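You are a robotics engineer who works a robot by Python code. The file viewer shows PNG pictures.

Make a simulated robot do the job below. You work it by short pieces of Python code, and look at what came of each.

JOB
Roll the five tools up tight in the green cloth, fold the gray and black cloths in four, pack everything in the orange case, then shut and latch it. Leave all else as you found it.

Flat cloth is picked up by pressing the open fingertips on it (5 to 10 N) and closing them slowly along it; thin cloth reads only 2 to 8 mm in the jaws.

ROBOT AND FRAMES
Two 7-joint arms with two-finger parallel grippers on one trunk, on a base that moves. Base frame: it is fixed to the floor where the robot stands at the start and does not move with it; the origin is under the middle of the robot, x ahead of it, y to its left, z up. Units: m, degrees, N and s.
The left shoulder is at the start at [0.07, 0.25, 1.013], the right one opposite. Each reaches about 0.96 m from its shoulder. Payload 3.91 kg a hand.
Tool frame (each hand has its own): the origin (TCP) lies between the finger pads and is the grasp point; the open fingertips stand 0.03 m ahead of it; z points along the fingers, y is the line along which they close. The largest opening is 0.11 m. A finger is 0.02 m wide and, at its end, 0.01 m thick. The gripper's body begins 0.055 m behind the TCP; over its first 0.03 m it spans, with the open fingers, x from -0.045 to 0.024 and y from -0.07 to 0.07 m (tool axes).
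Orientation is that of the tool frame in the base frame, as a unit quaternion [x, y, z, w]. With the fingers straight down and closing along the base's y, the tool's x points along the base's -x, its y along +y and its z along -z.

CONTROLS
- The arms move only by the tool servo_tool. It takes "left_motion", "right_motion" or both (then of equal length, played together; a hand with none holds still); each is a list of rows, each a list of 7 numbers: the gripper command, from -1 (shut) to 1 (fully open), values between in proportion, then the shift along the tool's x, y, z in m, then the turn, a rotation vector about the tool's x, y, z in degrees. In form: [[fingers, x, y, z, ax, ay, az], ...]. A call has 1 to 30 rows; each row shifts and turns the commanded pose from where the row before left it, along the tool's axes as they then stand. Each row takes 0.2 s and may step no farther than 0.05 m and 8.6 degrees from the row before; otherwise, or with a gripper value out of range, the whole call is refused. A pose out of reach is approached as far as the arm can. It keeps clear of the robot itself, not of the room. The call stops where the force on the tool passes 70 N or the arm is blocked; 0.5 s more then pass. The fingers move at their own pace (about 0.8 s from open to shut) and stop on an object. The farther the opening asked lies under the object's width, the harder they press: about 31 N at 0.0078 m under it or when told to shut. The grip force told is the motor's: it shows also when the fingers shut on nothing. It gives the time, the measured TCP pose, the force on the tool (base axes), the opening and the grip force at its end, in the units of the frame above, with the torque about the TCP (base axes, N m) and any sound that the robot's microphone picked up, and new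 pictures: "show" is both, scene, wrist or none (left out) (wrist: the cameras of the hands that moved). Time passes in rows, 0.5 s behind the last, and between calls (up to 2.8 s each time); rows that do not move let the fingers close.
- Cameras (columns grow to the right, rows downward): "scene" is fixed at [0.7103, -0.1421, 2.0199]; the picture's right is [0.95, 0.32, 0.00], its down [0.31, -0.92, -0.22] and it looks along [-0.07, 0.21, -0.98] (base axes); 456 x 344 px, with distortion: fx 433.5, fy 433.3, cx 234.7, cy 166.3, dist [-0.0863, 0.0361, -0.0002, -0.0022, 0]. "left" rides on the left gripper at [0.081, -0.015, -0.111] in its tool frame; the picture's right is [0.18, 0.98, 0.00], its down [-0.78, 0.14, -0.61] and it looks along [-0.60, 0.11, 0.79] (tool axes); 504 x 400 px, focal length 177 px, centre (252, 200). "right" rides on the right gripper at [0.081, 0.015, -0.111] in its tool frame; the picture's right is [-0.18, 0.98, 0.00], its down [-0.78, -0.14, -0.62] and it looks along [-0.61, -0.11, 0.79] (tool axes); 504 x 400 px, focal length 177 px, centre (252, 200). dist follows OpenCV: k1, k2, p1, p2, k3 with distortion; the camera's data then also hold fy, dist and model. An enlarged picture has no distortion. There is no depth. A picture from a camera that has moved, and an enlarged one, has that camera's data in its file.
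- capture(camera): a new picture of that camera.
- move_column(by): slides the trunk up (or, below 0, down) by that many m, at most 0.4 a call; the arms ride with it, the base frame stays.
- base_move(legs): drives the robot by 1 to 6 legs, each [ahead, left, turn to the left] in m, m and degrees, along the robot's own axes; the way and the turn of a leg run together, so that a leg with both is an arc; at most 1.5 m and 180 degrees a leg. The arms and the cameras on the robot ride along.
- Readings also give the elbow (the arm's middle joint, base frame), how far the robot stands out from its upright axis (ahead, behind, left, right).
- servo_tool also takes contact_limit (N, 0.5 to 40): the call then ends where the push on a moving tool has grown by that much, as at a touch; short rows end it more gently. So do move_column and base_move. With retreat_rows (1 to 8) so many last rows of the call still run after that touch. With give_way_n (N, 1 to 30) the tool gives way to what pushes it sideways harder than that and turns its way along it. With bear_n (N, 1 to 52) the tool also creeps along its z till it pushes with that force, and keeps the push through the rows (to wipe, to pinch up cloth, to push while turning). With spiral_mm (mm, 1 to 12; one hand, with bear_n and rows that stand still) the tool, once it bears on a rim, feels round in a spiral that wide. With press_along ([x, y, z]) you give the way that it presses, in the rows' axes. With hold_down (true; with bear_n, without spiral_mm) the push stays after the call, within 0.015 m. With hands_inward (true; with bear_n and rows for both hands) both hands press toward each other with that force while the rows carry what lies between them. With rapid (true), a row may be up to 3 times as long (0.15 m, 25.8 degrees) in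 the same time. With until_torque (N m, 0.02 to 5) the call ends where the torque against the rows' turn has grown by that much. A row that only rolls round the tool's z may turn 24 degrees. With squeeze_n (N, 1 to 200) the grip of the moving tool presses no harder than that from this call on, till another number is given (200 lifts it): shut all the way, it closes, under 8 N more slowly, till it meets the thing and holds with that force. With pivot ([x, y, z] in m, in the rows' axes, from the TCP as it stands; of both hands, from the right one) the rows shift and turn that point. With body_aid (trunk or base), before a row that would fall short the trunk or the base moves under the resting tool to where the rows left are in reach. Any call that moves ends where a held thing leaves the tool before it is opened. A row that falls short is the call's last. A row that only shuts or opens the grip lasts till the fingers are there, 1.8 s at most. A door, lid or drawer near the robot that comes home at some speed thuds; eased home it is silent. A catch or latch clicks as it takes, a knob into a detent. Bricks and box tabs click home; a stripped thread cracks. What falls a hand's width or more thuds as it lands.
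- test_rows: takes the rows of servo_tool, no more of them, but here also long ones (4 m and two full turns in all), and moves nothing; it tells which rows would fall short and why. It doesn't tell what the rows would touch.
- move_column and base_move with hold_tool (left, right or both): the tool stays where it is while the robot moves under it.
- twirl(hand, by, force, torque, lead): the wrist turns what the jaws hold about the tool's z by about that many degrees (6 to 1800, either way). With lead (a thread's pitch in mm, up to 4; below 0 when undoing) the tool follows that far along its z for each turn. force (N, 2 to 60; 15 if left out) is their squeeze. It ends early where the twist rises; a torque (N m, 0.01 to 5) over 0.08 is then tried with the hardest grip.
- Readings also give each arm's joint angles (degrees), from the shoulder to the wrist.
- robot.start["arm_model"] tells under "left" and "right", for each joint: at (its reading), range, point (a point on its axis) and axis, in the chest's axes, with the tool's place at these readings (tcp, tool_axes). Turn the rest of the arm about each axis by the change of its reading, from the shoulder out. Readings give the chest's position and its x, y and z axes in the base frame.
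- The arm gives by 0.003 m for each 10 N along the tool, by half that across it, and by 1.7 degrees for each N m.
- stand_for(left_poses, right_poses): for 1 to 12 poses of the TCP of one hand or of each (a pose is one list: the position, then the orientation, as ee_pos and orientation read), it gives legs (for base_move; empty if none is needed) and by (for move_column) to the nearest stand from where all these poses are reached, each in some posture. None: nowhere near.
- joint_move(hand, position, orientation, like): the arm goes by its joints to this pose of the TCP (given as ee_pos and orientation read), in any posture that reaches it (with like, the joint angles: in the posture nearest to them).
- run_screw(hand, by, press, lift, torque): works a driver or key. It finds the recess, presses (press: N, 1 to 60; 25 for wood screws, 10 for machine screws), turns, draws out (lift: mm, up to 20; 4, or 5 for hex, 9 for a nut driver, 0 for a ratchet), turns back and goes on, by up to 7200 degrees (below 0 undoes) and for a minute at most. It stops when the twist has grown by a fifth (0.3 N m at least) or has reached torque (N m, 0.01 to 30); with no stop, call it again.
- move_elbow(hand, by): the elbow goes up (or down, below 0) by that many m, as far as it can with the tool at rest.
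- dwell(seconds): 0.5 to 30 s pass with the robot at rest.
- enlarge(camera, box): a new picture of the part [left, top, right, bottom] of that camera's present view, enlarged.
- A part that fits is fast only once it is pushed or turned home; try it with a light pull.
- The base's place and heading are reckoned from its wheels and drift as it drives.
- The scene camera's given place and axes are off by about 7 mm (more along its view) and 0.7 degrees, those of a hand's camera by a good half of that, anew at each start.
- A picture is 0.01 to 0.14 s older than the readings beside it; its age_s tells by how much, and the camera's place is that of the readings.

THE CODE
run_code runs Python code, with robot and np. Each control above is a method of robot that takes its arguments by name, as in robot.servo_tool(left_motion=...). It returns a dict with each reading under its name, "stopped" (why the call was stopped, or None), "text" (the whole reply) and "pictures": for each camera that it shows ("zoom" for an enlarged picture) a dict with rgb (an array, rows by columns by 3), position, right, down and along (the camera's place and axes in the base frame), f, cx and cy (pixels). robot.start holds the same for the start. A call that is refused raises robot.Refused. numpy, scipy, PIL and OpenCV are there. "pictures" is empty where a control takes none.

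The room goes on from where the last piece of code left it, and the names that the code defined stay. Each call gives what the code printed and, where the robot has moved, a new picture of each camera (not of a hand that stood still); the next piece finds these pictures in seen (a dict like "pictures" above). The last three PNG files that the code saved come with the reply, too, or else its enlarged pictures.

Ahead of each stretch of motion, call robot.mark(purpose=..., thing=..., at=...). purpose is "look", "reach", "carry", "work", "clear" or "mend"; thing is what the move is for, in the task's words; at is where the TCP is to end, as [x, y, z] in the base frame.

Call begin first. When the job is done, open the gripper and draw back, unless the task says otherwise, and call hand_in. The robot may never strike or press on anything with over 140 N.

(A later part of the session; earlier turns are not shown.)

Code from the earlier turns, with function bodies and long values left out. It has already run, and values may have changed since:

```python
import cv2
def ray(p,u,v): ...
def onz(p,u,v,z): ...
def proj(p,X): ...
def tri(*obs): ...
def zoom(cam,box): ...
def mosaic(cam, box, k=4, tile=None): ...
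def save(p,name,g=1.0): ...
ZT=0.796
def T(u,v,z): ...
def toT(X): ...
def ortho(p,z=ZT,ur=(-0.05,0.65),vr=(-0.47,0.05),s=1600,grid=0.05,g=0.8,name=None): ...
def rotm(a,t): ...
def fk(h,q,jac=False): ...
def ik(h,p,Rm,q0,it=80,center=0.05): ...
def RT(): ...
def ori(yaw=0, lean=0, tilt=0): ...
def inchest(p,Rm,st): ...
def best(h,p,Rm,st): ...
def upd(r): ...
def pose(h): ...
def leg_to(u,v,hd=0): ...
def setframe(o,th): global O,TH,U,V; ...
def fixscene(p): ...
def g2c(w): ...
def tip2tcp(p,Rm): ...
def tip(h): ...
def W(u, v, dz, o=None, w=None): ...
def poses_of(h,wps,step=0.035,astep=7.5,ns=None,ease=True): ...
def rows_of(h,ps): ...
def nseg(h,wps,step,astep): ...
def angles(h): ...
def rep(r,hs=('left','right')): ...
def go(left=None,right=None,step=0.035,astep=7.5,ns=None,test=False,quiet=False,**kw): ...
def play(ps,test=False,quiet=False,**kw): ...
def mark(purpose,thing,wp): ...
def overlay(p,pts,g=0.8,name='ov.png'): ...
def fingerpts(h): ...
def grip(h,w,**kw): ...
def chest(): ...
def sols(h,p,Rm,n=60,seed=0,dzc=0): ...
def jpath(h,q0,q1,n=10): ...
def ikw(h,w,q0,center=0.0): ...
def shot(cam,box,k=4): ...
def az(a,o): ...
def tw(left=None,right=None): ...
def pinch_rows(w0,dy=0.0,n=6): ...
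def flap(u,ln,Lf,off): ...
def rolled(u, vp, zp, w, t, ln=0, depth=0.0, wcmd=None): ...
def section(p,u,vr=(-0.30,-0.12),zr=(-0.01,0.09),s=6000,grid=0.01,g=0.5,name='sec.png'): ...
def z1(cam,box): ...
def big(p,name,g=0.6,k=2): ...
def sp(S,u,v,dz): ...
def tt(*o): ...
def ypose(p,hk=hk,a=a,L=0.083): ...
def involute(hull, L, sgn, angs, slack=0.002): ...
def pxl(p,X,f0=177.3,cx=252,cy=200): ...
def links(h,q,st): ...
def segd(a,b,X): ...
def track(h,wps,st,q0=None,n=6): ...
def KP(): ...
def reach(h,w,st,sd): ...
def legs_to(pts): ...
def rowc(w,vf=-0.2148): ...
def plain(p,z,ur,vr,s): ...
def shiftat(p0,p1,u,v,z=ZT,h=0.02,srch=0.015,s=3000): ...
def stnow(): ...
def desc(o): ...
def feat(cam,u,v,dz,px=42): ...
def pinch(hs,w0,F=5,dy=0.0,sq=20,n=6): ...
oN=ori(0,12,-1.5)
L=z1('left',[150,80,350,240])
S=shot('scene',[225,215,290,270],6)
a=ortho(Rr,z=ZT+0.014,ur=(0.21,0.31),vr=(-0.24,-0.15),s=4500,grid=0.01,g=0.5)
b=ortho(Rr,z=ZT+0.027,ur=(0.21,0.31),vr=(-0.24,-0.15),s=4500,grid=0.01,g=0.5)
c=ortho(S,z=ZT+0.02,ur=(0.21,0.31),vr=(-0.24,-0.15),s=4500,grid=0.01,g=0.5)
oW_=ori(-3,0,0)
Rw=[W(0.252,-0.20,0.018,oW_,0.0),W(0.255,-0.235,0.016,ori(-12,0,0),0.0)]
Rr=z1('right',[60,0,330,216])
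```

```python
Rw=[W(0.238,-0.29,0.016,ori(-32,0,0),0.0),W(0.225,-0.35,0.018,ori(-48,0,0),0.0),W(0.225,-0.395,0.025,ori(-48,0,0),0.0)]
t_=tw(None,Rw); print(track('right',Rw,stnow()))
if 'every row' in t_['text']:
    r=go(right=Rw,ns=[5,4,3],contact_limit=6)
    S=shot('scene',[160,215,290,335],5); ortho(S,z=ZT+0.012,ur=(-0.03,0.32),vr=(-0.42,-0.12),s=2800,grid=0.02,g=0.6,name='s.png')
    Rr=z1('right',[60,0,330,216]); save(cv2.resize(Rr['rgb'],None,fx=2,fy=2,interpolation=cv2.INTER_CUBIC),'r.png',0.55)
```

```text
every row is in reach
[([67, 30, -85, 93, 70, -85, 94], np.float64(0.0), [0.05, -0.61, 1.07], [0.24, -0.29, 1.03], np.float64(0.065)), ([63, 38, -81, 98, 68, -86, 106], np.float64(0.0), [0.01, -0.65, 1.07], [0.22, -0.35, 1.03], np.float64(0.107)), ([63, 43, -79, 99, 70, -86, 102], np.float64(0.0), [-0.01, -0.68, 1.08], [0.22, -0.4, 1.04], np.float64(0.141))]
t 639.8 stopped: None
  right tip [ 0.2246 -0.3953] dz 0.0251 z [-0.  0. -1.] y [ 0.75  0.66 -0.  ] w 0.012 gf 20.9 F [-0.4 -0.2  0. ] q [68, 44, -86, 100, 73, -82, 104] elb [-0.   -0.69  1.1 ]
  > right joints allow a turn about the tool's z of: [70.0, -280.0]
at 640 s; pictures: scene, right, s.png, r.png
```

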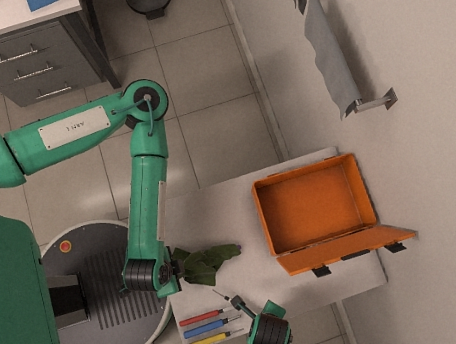

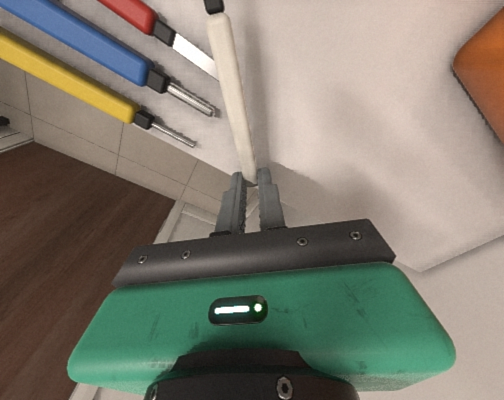

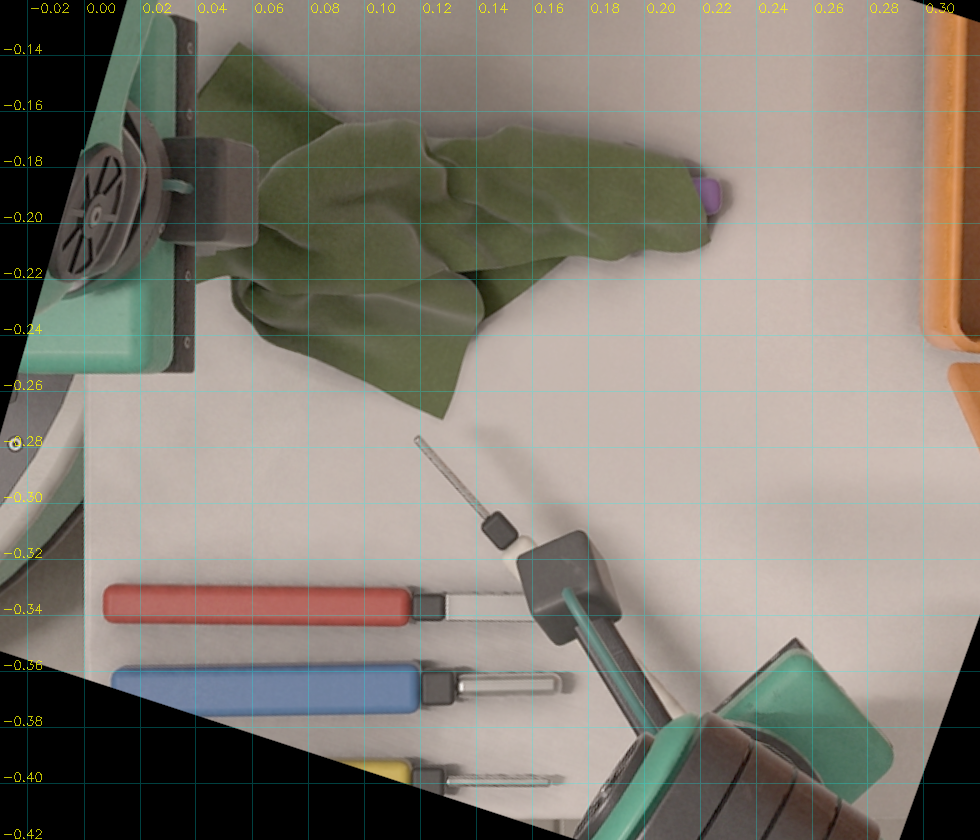

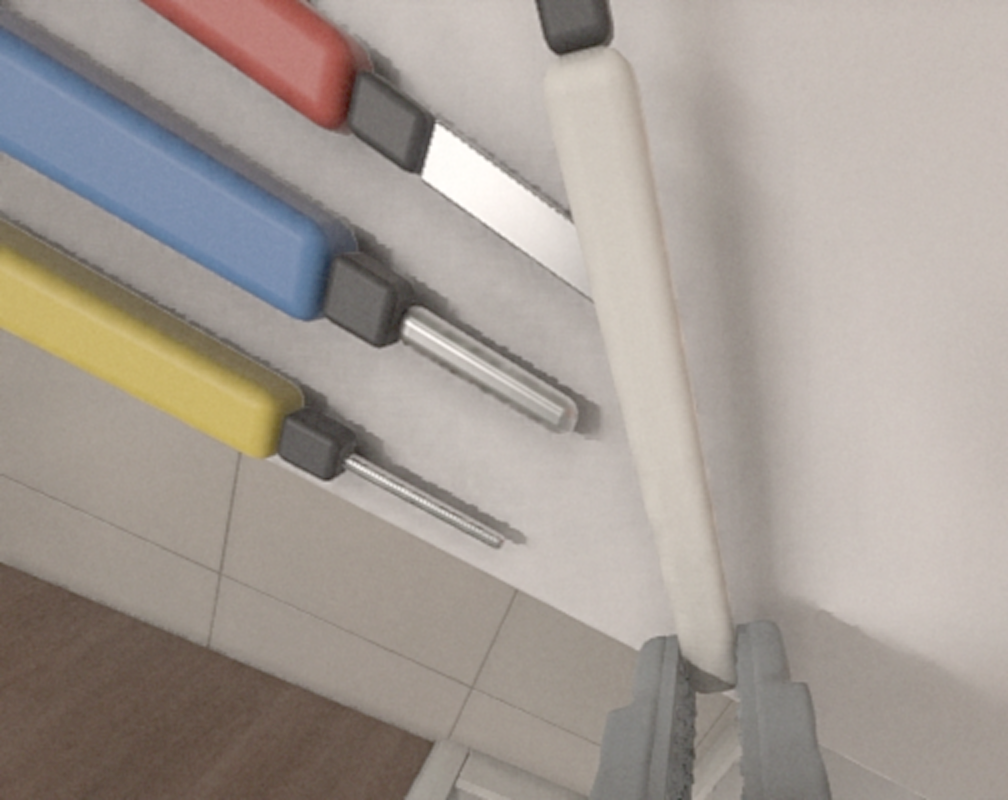

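```python
print(tt(sp(S,0.1545,-0.3145,0.012),(Rr,588/2,52/2)))
print(tip('right'))
```

```text
(array([ 0.154 , -0.3151,  0.0175]), [0.0012, 0.0012])
[ 0.2246 -0.3953  0.8211]
at 640 s; pictures: none, as the robot has not moved
```

```python
Rw=[W(0.31,-0.395,0.022,ori(-42,4,0),0.0),W(0.345,-0.396,0.012,ori(-18,10,0),0.0),W(0.348,-0.397,0.0055,ori(0,14,0),0.0)]
t_=tw(None,Rw); print(track('right',Rw,stnow()))
if 'every row' in t_['text']:
    mark('mend','white tool',Rw[-1])
    r=go(right=Rw,ns=[4,4,4])
    Rr=z1('right',[60,0,330,216]); save(cv2.resize(Rr['rgb'],None,fx=2,fy=2,interpolation=cv2.INTER_CUBIC),'r.png',0.55)
    S=shot('scene',[200,215,290,300],6); ortho(S,z=ZT+0.012,ur=(0.1,0.32),vr=(-0.30,-0.14),s=5000,grid=0.01,g=0.6,name='s.png')
```

```text
every row is in reach
[([66, 36, -79, 84, 68, -82, 88], np.float64(0.0), [0.03, -0.65, 1.08], [0.29, -0.4, 1.04], np.float64(0.118)), ([64, 34, -76, 81, 62, -78, 63], np.float64(0.0), [0.03, -0.64, 1.07], [0.31, -0.4, 1.02], np.float64(0.122)), ([61, 35, -75, 83, 57, -75, 46], np.float64(0.0), [0.02, -0.64, 1.05], [0.29, -0.4, 1.01], np.float64(0.126))]
t 642.5 stopped: None
  right tip [ 0.3478 -0.397 ] dz 0.0064 z [ 0.23 -0.   -0.97] y [ 0.  1. -0.] w 0.012 gf 19.7 F [-0.3  0.7  2.1] q [72, 37, -91, 84, 65, -68, 51] elb [ 0.03 -0.65  1.11]
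  > right joints allow a turn about the tool's z of: [130.0, -230.0]
at 643 s; pictures: scene, right, r.png, s.png
```

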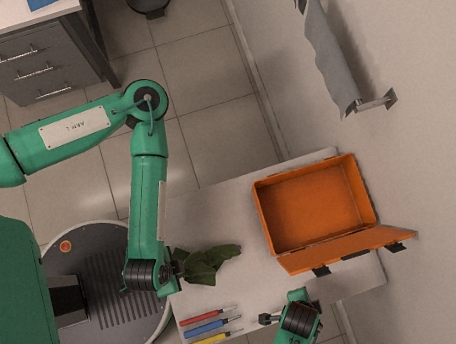

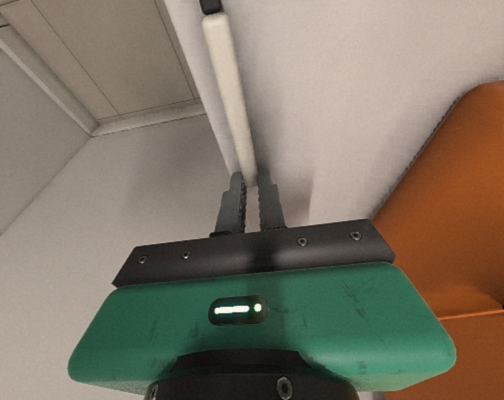

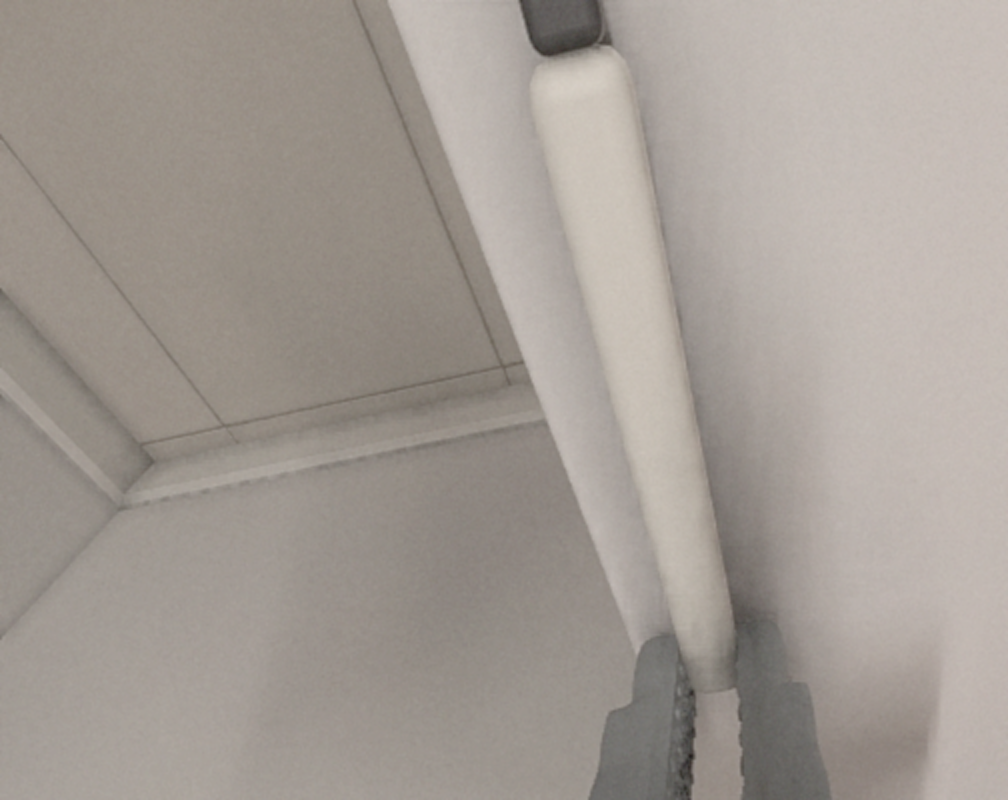

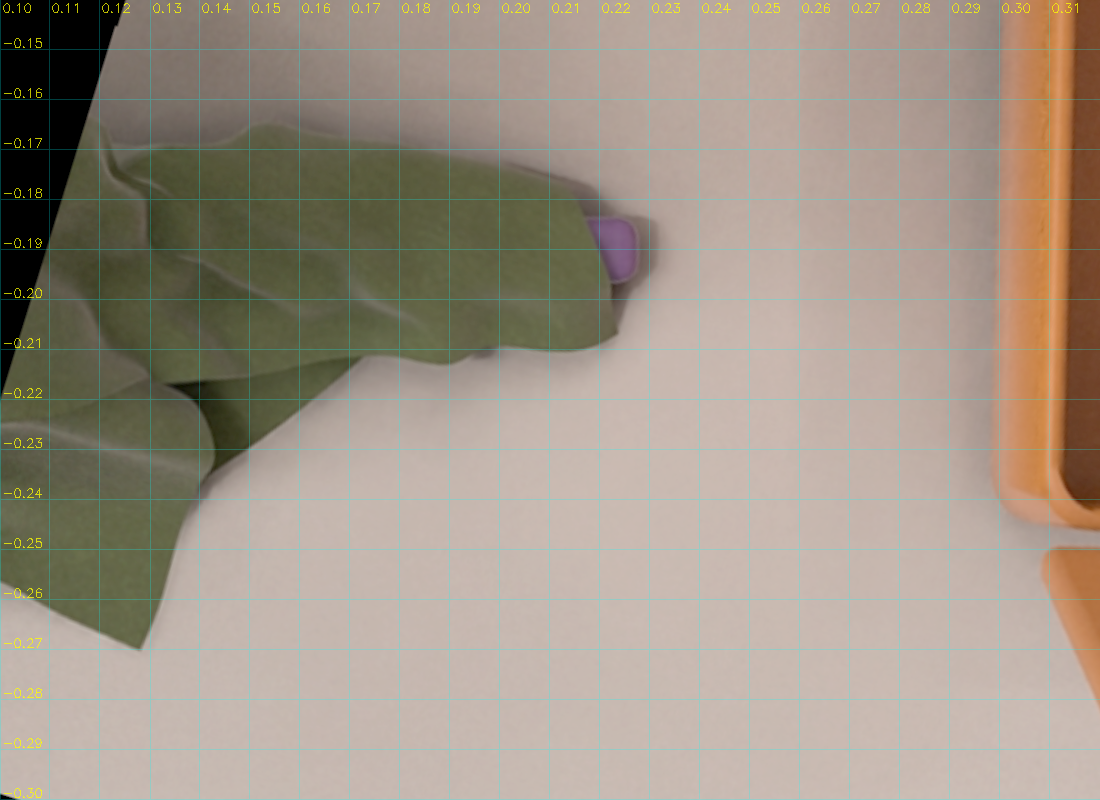

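```python
Rw=[W(0.348,-0.397,0.0064,ori(0,14,0),0.02),W(0.33,-0.397,0.035,ori(0,14,0),0.021),W(0.245,-0.36,0.05,ori(0,8,0),0.021),W(0.24,-0.25,0.05,ori(-3,4,0),0.021),W(0.246,-0.193,0.03,ori(-4,2,0),0.02)]
t_=tw(None,Rw); print(track('right',Rw,stnow()))
if 'every row' in t_['text']:
    mark('mend','purple tool',Rw[-1])
    r=go(right=Rw,ns=[1,2,3,3,3])
    Rr=z1('right',[190,90,310,186])
    a=ortho(Rr,z=ZT+0.002,ur=(0.19,0.28),vr=(-0.23,-0.16),s=7000,grid=0.01,g=0.5)
    b=ortho(Rr,z=ZT+0.012,ur=(0.19,0.28),vr=(-0.23,-0.16),s=7000,grid=0.01,g=0.5)
    save(np.hstack([a,b]),'a.png')
```

```text
every row is in reach
[([64, 36, -79, 83, 60, -73, 47], np.float64(0.0), [0.02, -0.64, 1.07], [0.29, -0.4, 1.02], np.float64(0.126)), ([64, 38, -76, 89, 59, -78, 49], np.float64(0.0), [0.01, -0.66, 1.07], [0.28, -0.4, 1.04], np.float64(0.123)), ([66, 40, -80, 102, 64, -84, 60], np.float64(0.0), [0.01, -0.67, 1.08], [0.21, -0.36, 1.06], np.float64(0.117)), ([70, 26, -85, 95, 68, -86, 71], np.float64(0.0), [0.07, -0.58, 1.09], [0.22, -0.25, 1.07], np.float64(0.081)), ([70, 18, -87, 87, 69, -85, 73], np.float64(0.0), [0.09, -0.53, 1.08], [0.24, -0.19, 1.05], np.float64(0.091))]
t 645.5 stopped: None
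  right tip [ 0.2453 -0.1929] dz 0.0290 z [ 0.04  0.   -1.  ] y [0.07 1.   0.  ] w 0.0201 gf 0.0 F [-0.1 -0.3 -0.2] q [72, 18, -91, 88, 71, -82, 74] elb [ 0.09 -0.53  1.1 ]
  > right joints allow a turn about the tool's z of: [130.0, -240.0]
at 646 s; pictures: scene, right, a.png
```

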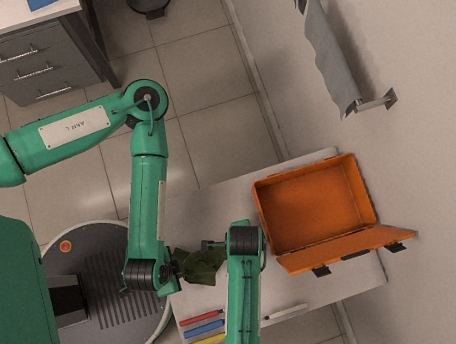

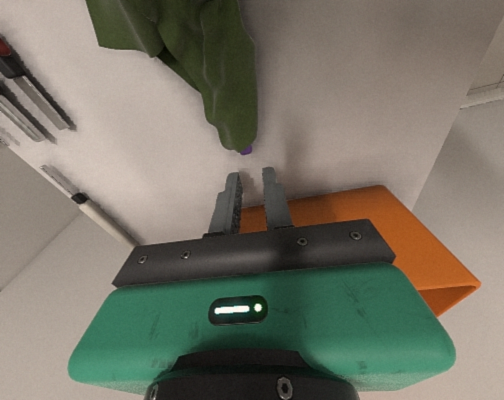

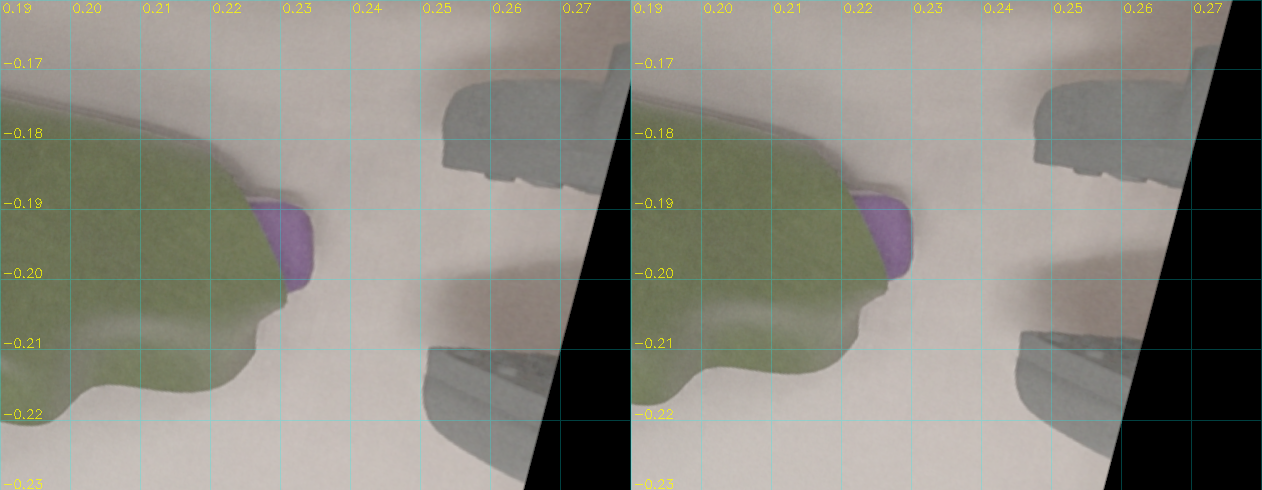

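```python
oP_=ori(-4,0,0)
Rw=[W(0.244,-0.1955,0.0035,oP_,0.018),W(0.216,-0.1937,0.003,oP_,0.018)]
r=go(right=Rw,ns=[3,5],quiet=True)
grip('right',0.0,squeeze_n=22)
Rw=[W(0.25,-0.198,0.006,oP_,0.0),W(0.253,-0.235,0.007,ori(-13,0,0),0.0)]
r=go(right=Rw,ns=[5,4],contact_limit=6); rep(r,['left'])
Rr=z1('right',[60,0,330,216]); save(cv2.resize(Rr['rgb'],None,fx=2,fy=2,interpolation=cv2.INTER_CUBIC),'r.png',0.55)
```

```text
t 648.1 stopped: None
  right tip [ 0.2161 -0.1938] dz 0.0025 z [-0.01 -0.   -1.  ] y [ 0.07  1.   -0.  ] w 0.012 gf 19.9 F [ 0.2 -0.  -0.1] q [70, 19, -91, 90, 70, -82, 76] elb [ 0.08 -0.54  1.08]
  > right joints allow a turn about the tool's z of: [100.0, -250.0]
t 651.6 stopped: stopped in row 9 (right hand): the force on the tool changed by as much as was asked; the commanded pose now lies on the row's line, as far along as the tool got
  right tip [ 0.2513 -0.2288] dz 0.0081 z [-0.01 -0.   -1.  ] y [ 0.2   0.98 -0.  ] w 0.012 gf 19.8 F [-4.1  0.3  1.5] q [70, 21, -89, 86, 72, -82, 77] elb [ 0.08 -0.55  1.08]
  > right joints allow a turn about the tool's z of: [100.0, -250.0]
  > stopped in row 9 (right hand): the force on the tool changed by as much as was asked; the commanded pose now lies on the row's line, as far along as the tool got
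t 651.6 stopped: stopped in row 9 (right hand): the force on the tool changed by as much as was asked; the commanded pose now lies on the row's line, as far along as the tool got
  left tip [ 0.0648 -0.1972] dz 0.0697 z [ 0.22 -0.03 -0.98] y [-0.    1.   -0.03] w 0.0024 gf 18.0 F [ 2.7 -0.8 -2. ] q [74, 16, -98, 122, -122, 90, -72] elb [0.11 0.17 1.1 ]
  > right joints allow a turn about the tool's z of: [100.0, -250.0]
  > stopped in row 9 (right hand): the force on the tool changed by as much as was asked; the commanded pose now lies on the row's line, as far along as the tool got
at 653 s; pictures: scene, right, r.png
```

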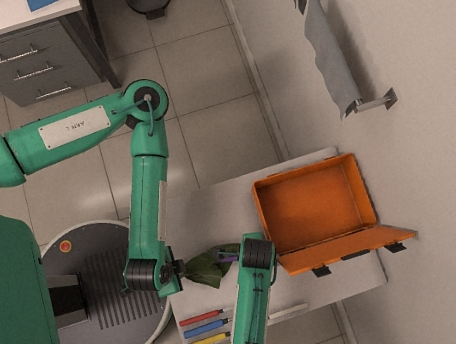

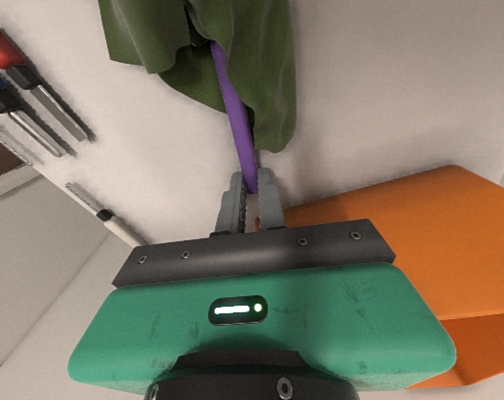

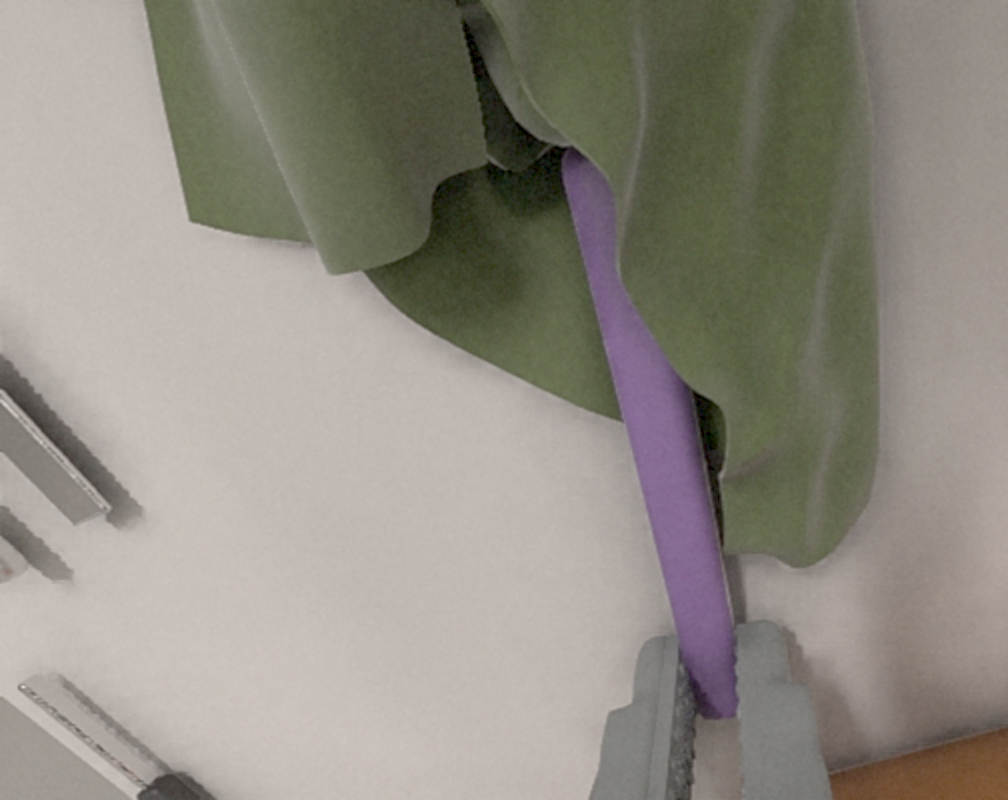

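```python
Lw=[W(0.04,-0.186,0.035,oN,0.0),W(0.0,-0.178,0.028,oN,0.0)]
mark('mend','green cloth',Lw[-1])
r=go(left=Lw,ns=[5,8],contact_limit=7); rep(r,['right'])
Rr=z1('right',[60,0,330,216]); save(cv2.resize(Rr['rgb'],None,fx=2,fy=2,interpolation=cv2.INTER_CUBIC),'r.png',0.55)
s=z1('scene',[140,215,290,327]); ortho(s,z=ZT+0.012,ur=(-0.1,0.32),vr=(-0.36,-0.12),s=2800,grid=0.02,g=0.6,name='s.png')
```

```text
t 656.0 stopped: stopped in row 5 (left hand): the force on the tool changed by as much as was asked; the commanded pose now lies on the row's line, as far along as the tool got
  left tip [ 0.0522 -0.1902] dz 0.0478 z [ 0.23 -0.03 -0.97] y [-0.01  1.   -0.03] w 0.0024 gf 18.2 F [ 5.4 -1.6 -1.6] q [72, 16, -100, 123, -126, 90, -70] elb [0.1  0.17 1.09]
  > left joints allow a turn about the tool's z of: [130.0, -270.0]
  > stopped in row 5 (left hand): the force on the tool changed by as much as was asked; the commanded pose now lies on the row's line, as far along as the tool got
t 656.0 stopped: stopped in row 5 (left hand): the force on the tool changed by as much as was asked; the commanded pose now lies on the row's line, as far along as the tool got
  right tip [ 0.2474 -0.2268] dz 0.0068 z [-0.02  0.01 -1.  ] y [0.2  0.98 0.01] w 0.012 gf 19.1 F [-6.3  1.2  0.5] q [70, 22, -89, 87, 72, -82, 76] elb [ 0.08 -0.55  1.08]
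  > left joints allow a turn about the tool's z of: [130.0, -270.0]
  > stopped in row 5 (left hand): the force on the tool changed by as much as was asked; the commanded pose now lies on the row's line, as far along as the tool got
at 656 s; pictures: scene, right, left, r.png, s.png
```

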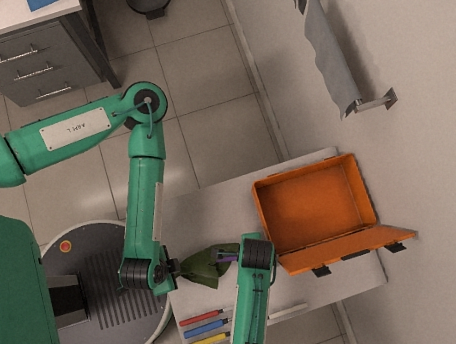

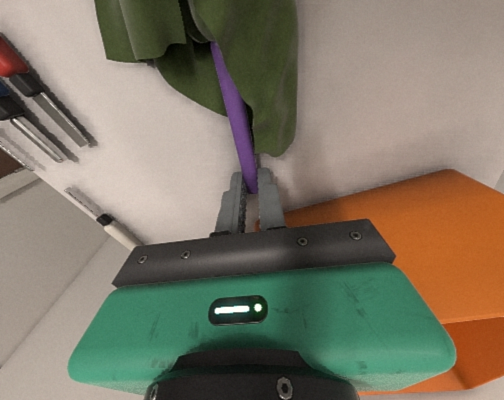

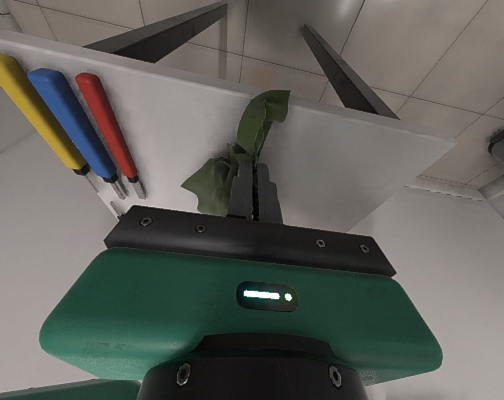

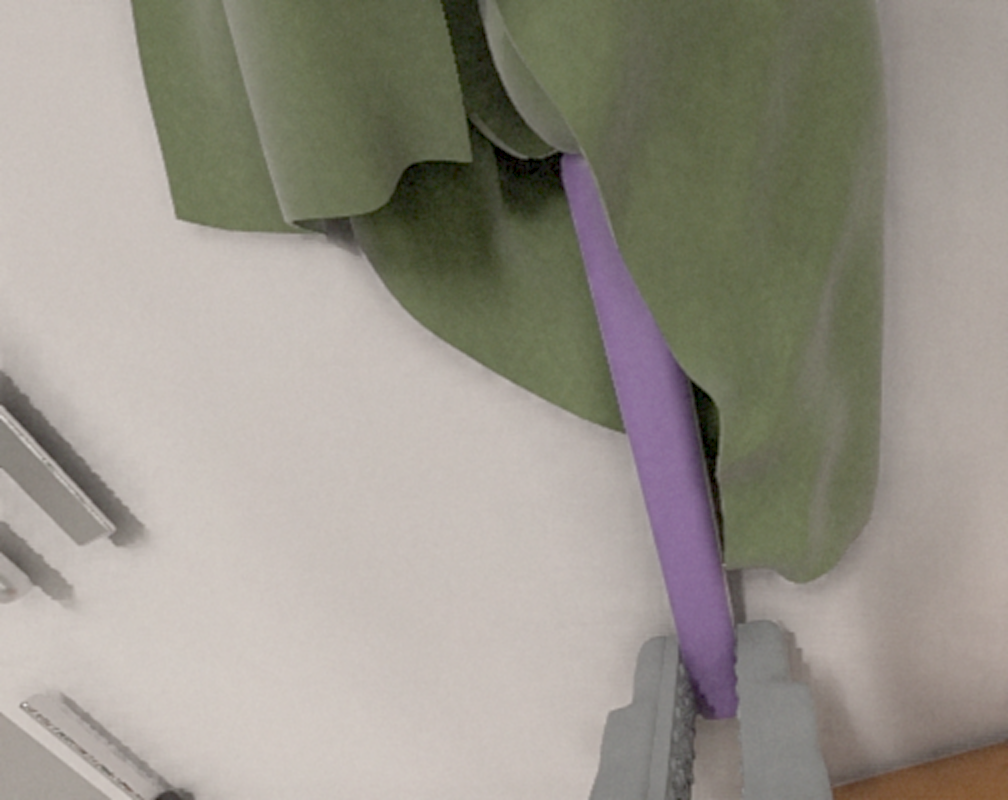

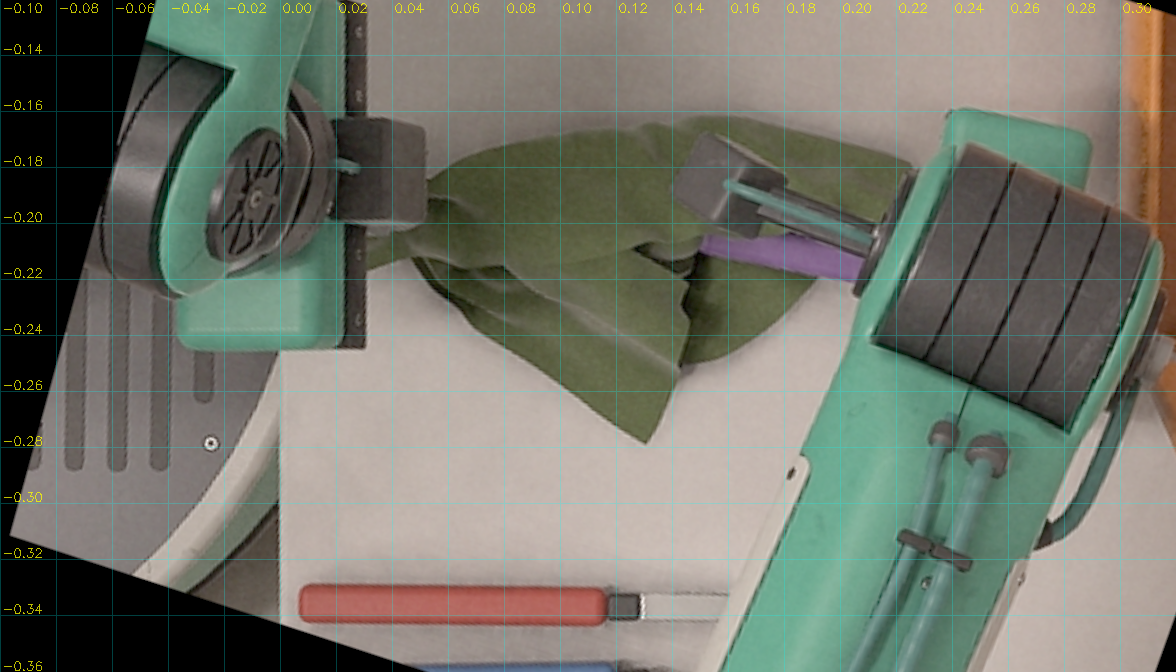

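```python
Lw=[W(0.0,-0.178,0.04,oN,0.0)]
r=go(left=Lw,ns=[14],contact_limit=10); rep(r,['right'])
Rr=z1('right',[60,0,330,216]); save(cv2.resize(Rr['rgb'],None,fx=2,fy=2,interpolation=cv2.INTER_CUBIC),'r.png',0.55)
```

```text
t 659.6 stopped: stopped in row 14 (left hand): the force on the tool changed by as much as was asked; the commanded pose now lies on the row's line, as far along as the tool got
  left tip [ 0.006  -0.1795] dz 0.0424 z [ 0.21 -0.03 -0.98] y [ 0.    1.   -0.03] w 0.0021 gf 17.3 F [ 6.6 -1.6 -1.4] q [70, 16, -102, 128, -128, 92, -64] elb [0.1  0.17 1.08]
  > left joints allow a turn about the tool's z of: [140.0, -260.0]
  > stopped in row 14 (left hand): the force on the tool changed by as much as was asked; the commanded pose now lies on the row's line, as far along as the tool got
t 659.6 stopped: stopped in row 14 (left hand): the force on the tool changed by as much as was asked; the commanded pose now lies on the row's line, as far along as the tool got
  right tip [ 0.2412 -0.2244] dz 0.0064 z [-0.04  0.01 -1.  ] y [0.19 0.98 0.01] w 0.012 gf 19.5 F [-7.9  1.3  0.9] q [69, 21, -89, 87, 73, -83, 76] elb [ 0.08 -0.55  1.08]
  > left joints allow a turn about the tool's z of: [140.0, -260.0]
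  > stopped in row 14 (left hand): the force on the tool changed by as much as was asked; the commanded pose now lies on the row's line, as far along as the tool got
at 661 s; pictures: scene, right, left, r.png
```

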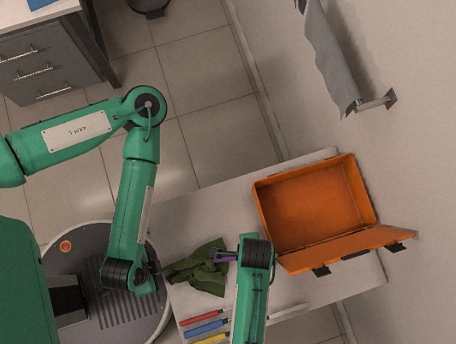

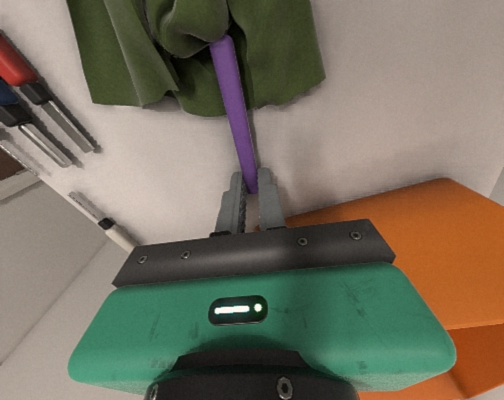

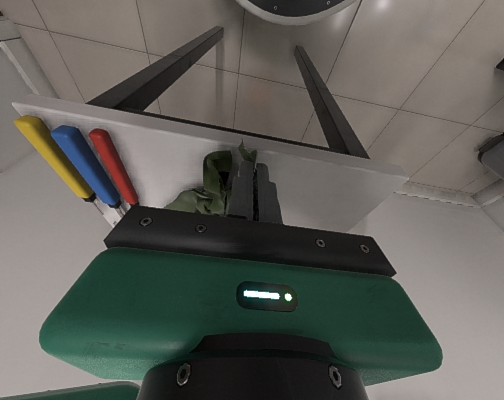

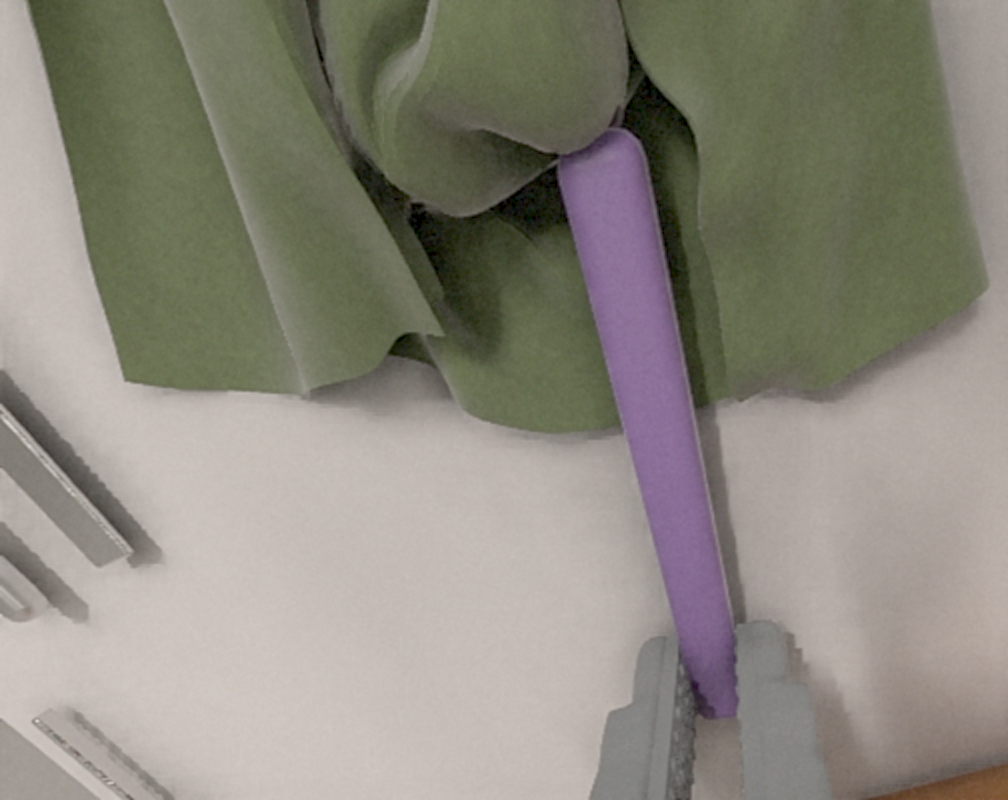

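```python
Rr=shot('right',[120,0,290,120],6); save(Rr,'r.png',0.45)
S=shot('scene',[160,225,250,305],6); ortho(S,z=ZT+0.012,ur=(-0.01,0.22),vr=(-0.30,-0.12),s=5000,grid=0.02,g=0.45,name='s.png')
```

```text
at 673 s; pictures: r.png, s.png
```

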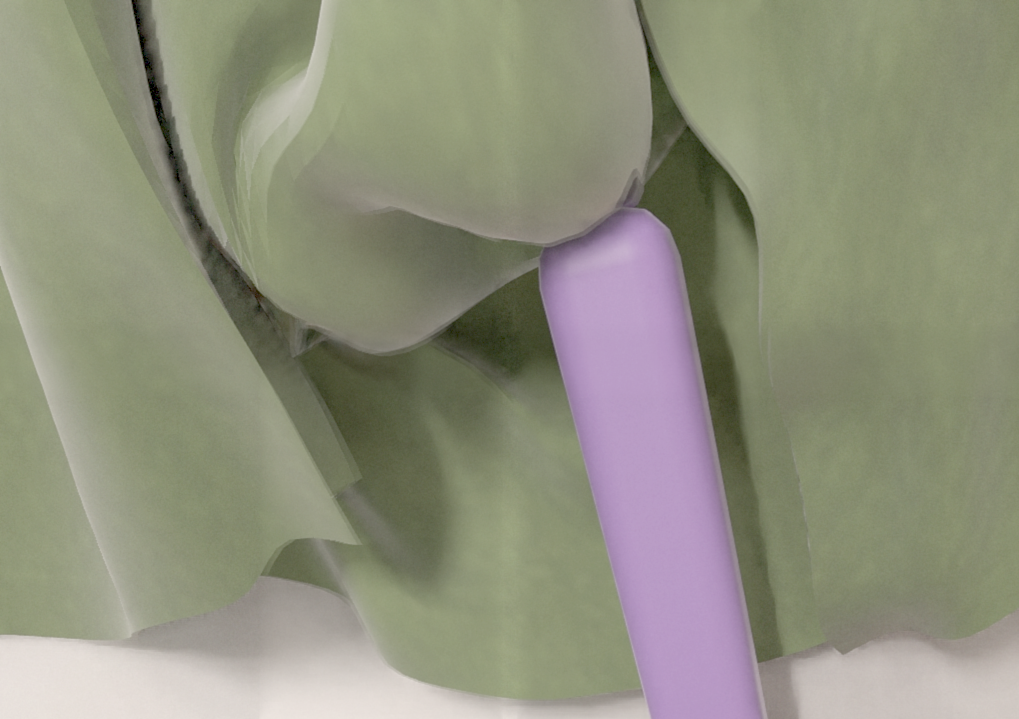

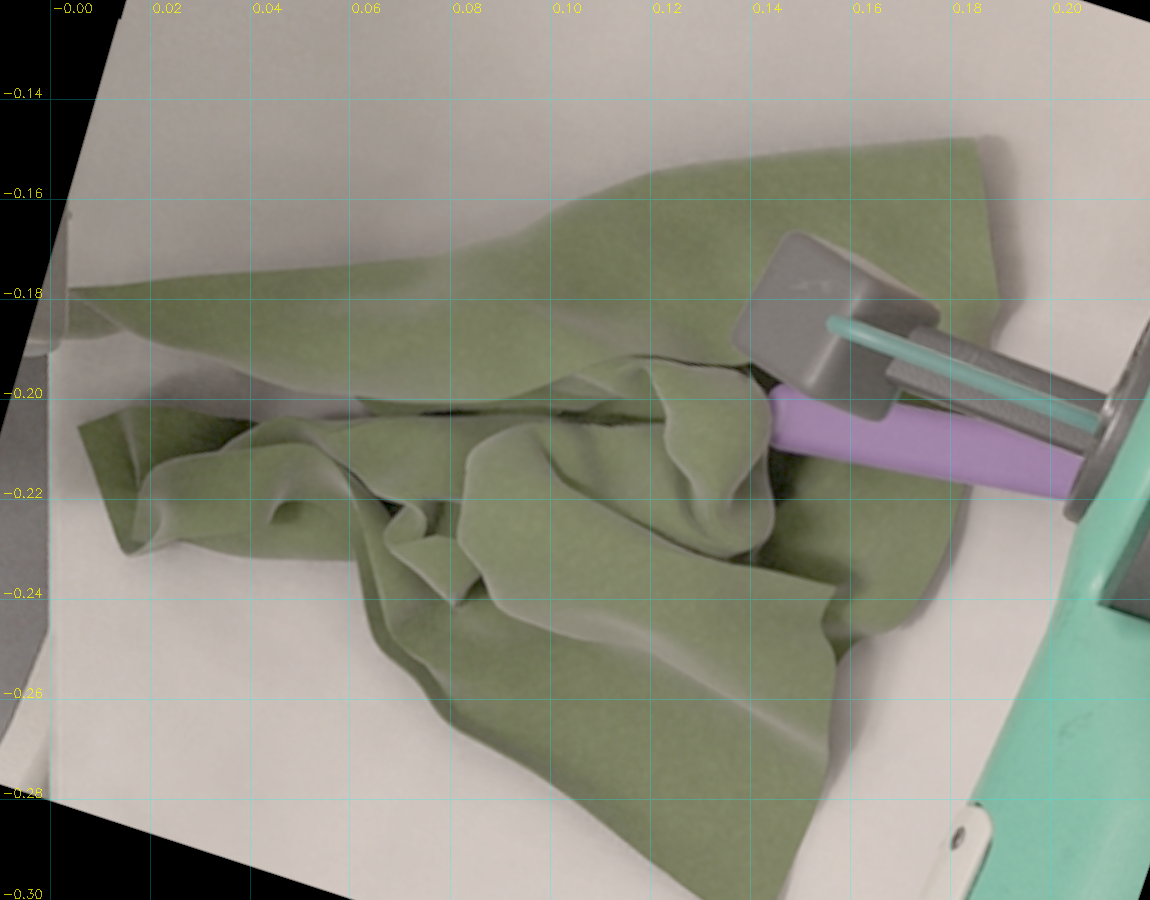

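```python
Lw=[W(-0.075,-0.163,0.03,oN,0.0)]
pr,Rr_=pose('right')
r=upd(robot.servo_tool(left_motion=[[-1,0,0,0,0,0,0]],right_motion=[[-1,0,0,0,0,0,0]],squeeze_n=200))
r=go(left=Lw,ns=[16],contact_limit=14); rep(r,['right'])
Rr=z1('right',[60,0,330,216]); save(cv2.resize(Rr['rgb'],None,fx=2,fy=2,interpolation=cv2.INTER_CUBIC),'r.png',0.55)
s=z1('scene',[140,215,290,327]); ortho(s,z=ZT+0.012,ur=(-0.1,0.32),vr=(-0.36,-0.12),s=2800,grid=0.02,g=0.5,name='s.png')
```

```text
t 679.6 stopped: stopped in row 6 (left hand): the force on the tool changed by as much as was asked; the commanded pose now lies on the row's line, as far along as the tool got
  left tip [-0.0063 -0.1766] dz 0.0406 z [ 0.22 -0.03 -0.98] y [ 0.    1.   -0.03] w 0.0018 gf 30.7 F [ 8.3 -1.8 -1.4] q [70, 16, -104, 130, -129, 93, -62] elb [0.1  0.16 1.07]
  > left joints allow a turn about the tool's z of: [140.0, -260.0]
  > stopped in row 6 (left hand): the force on the tool changed by as much as was asked; the commanded pose now lies on the row's line, as far along as the tool got
t 679.6 stopped: stopped in row 6 (left hand): the force on the tool changed by as much as was asked; the commanded pose now lies on the row's line, as far along as the tool got
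  right tip [ 0.2327 -0.221 ] dz 0.0057 z [-0.07  0.02 -1.  ] y [0.18 0.98 0.01] w 0.012 gf 19.4 F [-9.8  1.4  0.7] q [69, 21, -89, 87, 74, -83, 76] elb [ 0.07 -0.55  1.08]
  > left joints allow a turn about the tool's z of: [140.0, -260.0]
  > stopped in row 6 (left hand): the force on the tool changed by as much as was asked; the commanded pose now lies on the row's line, as far along as the tool got
at 682 s; pictures: scene, right, left, r.png, s.png
```

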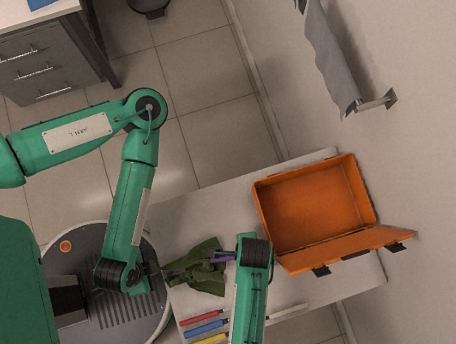

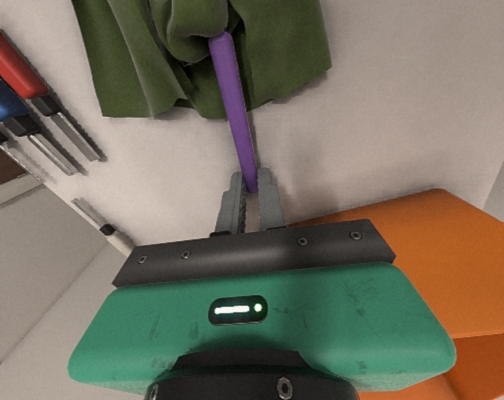

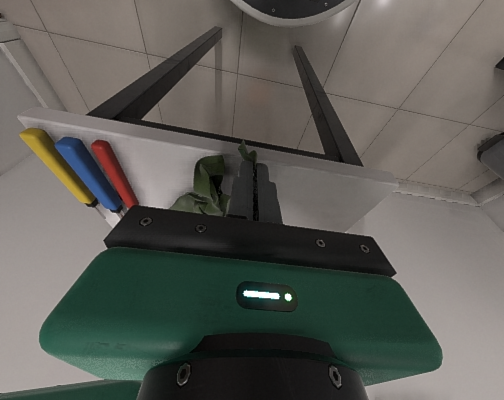

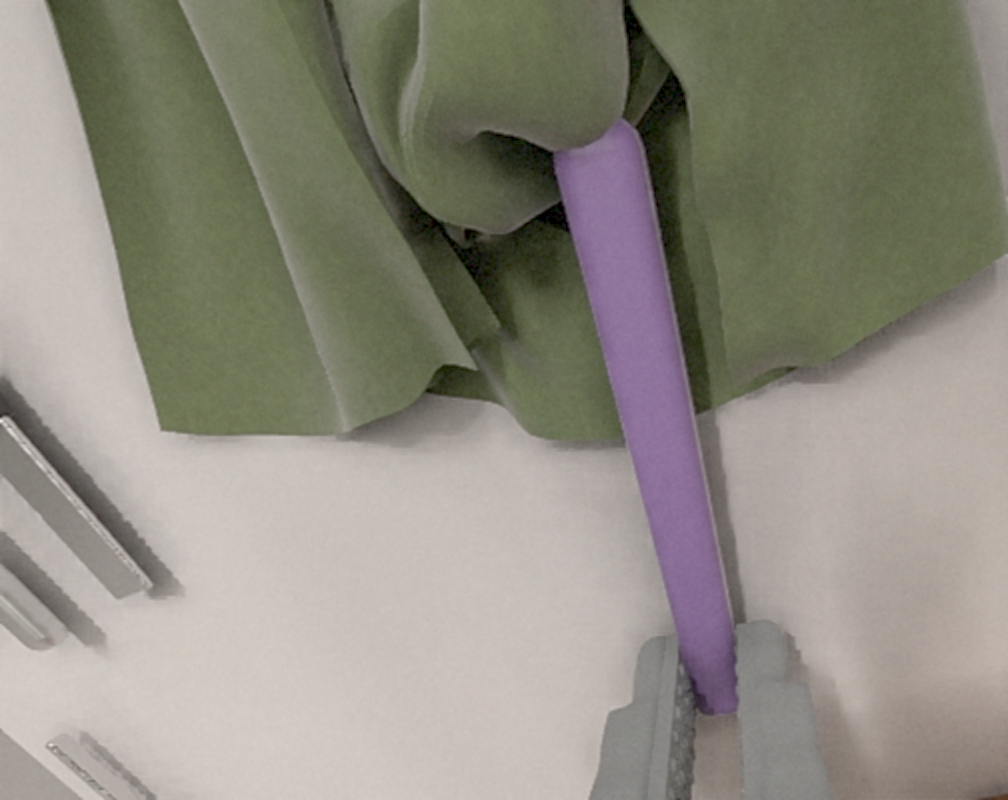

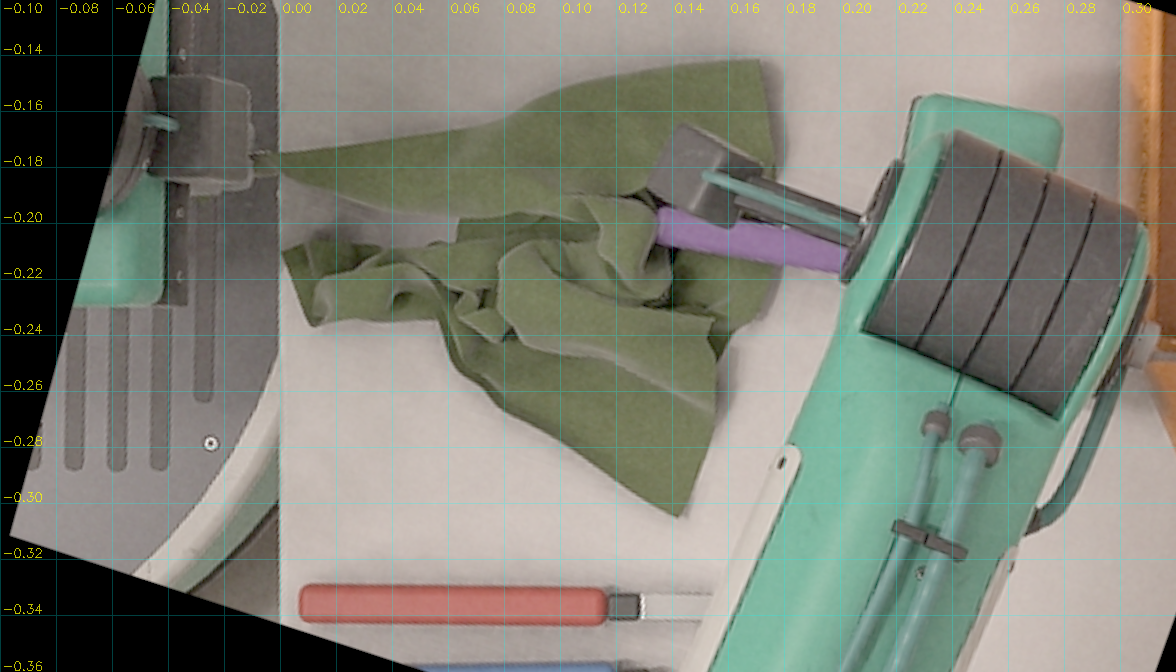

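```python
Lw=[W(0.015,-0.172,0.04,oN,0.0),W(0.05,-0.115,0.04,oN,0.0),W(0.115,-0.075,0.035,oN,0.0)]
t_=tw(Lw)
if 'every row' in t_['text']:
    r=go(left=Lw,ns=[2,3,3],quiet=True)
    grip('right',0.0,squeeze_n=200)
    r=go(left=[W(0.112,-0.02,0.035,oN,0.0)],ns=[14],contact_limit=4); rep(r,['right'])
    Rr=z1('right',[100,0,370,216]); save(cv2.resize(Rr['rgb'],None,fx=2,fy=2,interpolation=cv2.INTER_CUBIC),'r.png',0.55)
    L=z1('left',[20,60,300,284]); save(cv2.resize(L['rgb'],None,fx=2,fy=2,interpolation=cv2.INTER_CUBIC),'l.png',0.5)
```

```text
every row is in reach
t 689.2 stopped: None
  right tip [ 0.2359 -0.2216] dz 0.0060 z [-0.06  0.02 -1.  ] y [0.19 0.98 0.  ] w 0.012 gf 19.4 F [-0.4  1.7 -0.5] q [69, 21, -89, 87, 74, -83, 76] elb [ 0.07 -0.55  1.08]
  > right joints allow a turn about the tool's z of: [100.0, -250.0]
t 691.6 stopped: stopped in row 7 (left hand): the force on the tool changed by as much as was asked; the commanded pose now lies on the row's line, as far along as the tool got
  left tip [ 0.1118 -0.0567] dz 0.0338 z [ 0.2  -0.03 -0.98] y [ 0.01  1.   -0.03] w 0.0021 gf 31.1 F [-0.8 -5.1 -0.5] q [75, 39, -103, 125, -124, 78, -87] elb [0.05 0.31 1.12]
  > left joints allow a turn about the tool's z of: [110.0, -300.0]
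  > stopped in row 7 (left hand): the force on the tool changed by as much as was asked; the commanded pose now lies on the row's line, as far along as the tool got
t 691.6 stopped: stopped in row 7 (left hand): the force on the tool changed by as much as was asked; the commanded pose now lies on the row's line, as far along as the tool got
  right tip [ 0.2355 -0.2192] dz 0.0066 z [-0.06  0.02 -1.  ] y [0.21 0.98 0.01] w 0.0129 gf 22.0 F [-0.8  3.3  0. ] q [69, 21, -88, 87, 74, -83, 77] elb [ 0.07 -0.55  1.08]
  > left joints allow a turn about the tool's z of: [110.0, -300.0]
  > stopped in row 7 (left hand): the force on the tool changed by as much as was asked; the commanded pose now lies on the row's line, as far along as the tool got
at 694 s; pictures: scene, left, r.png, l.png
```

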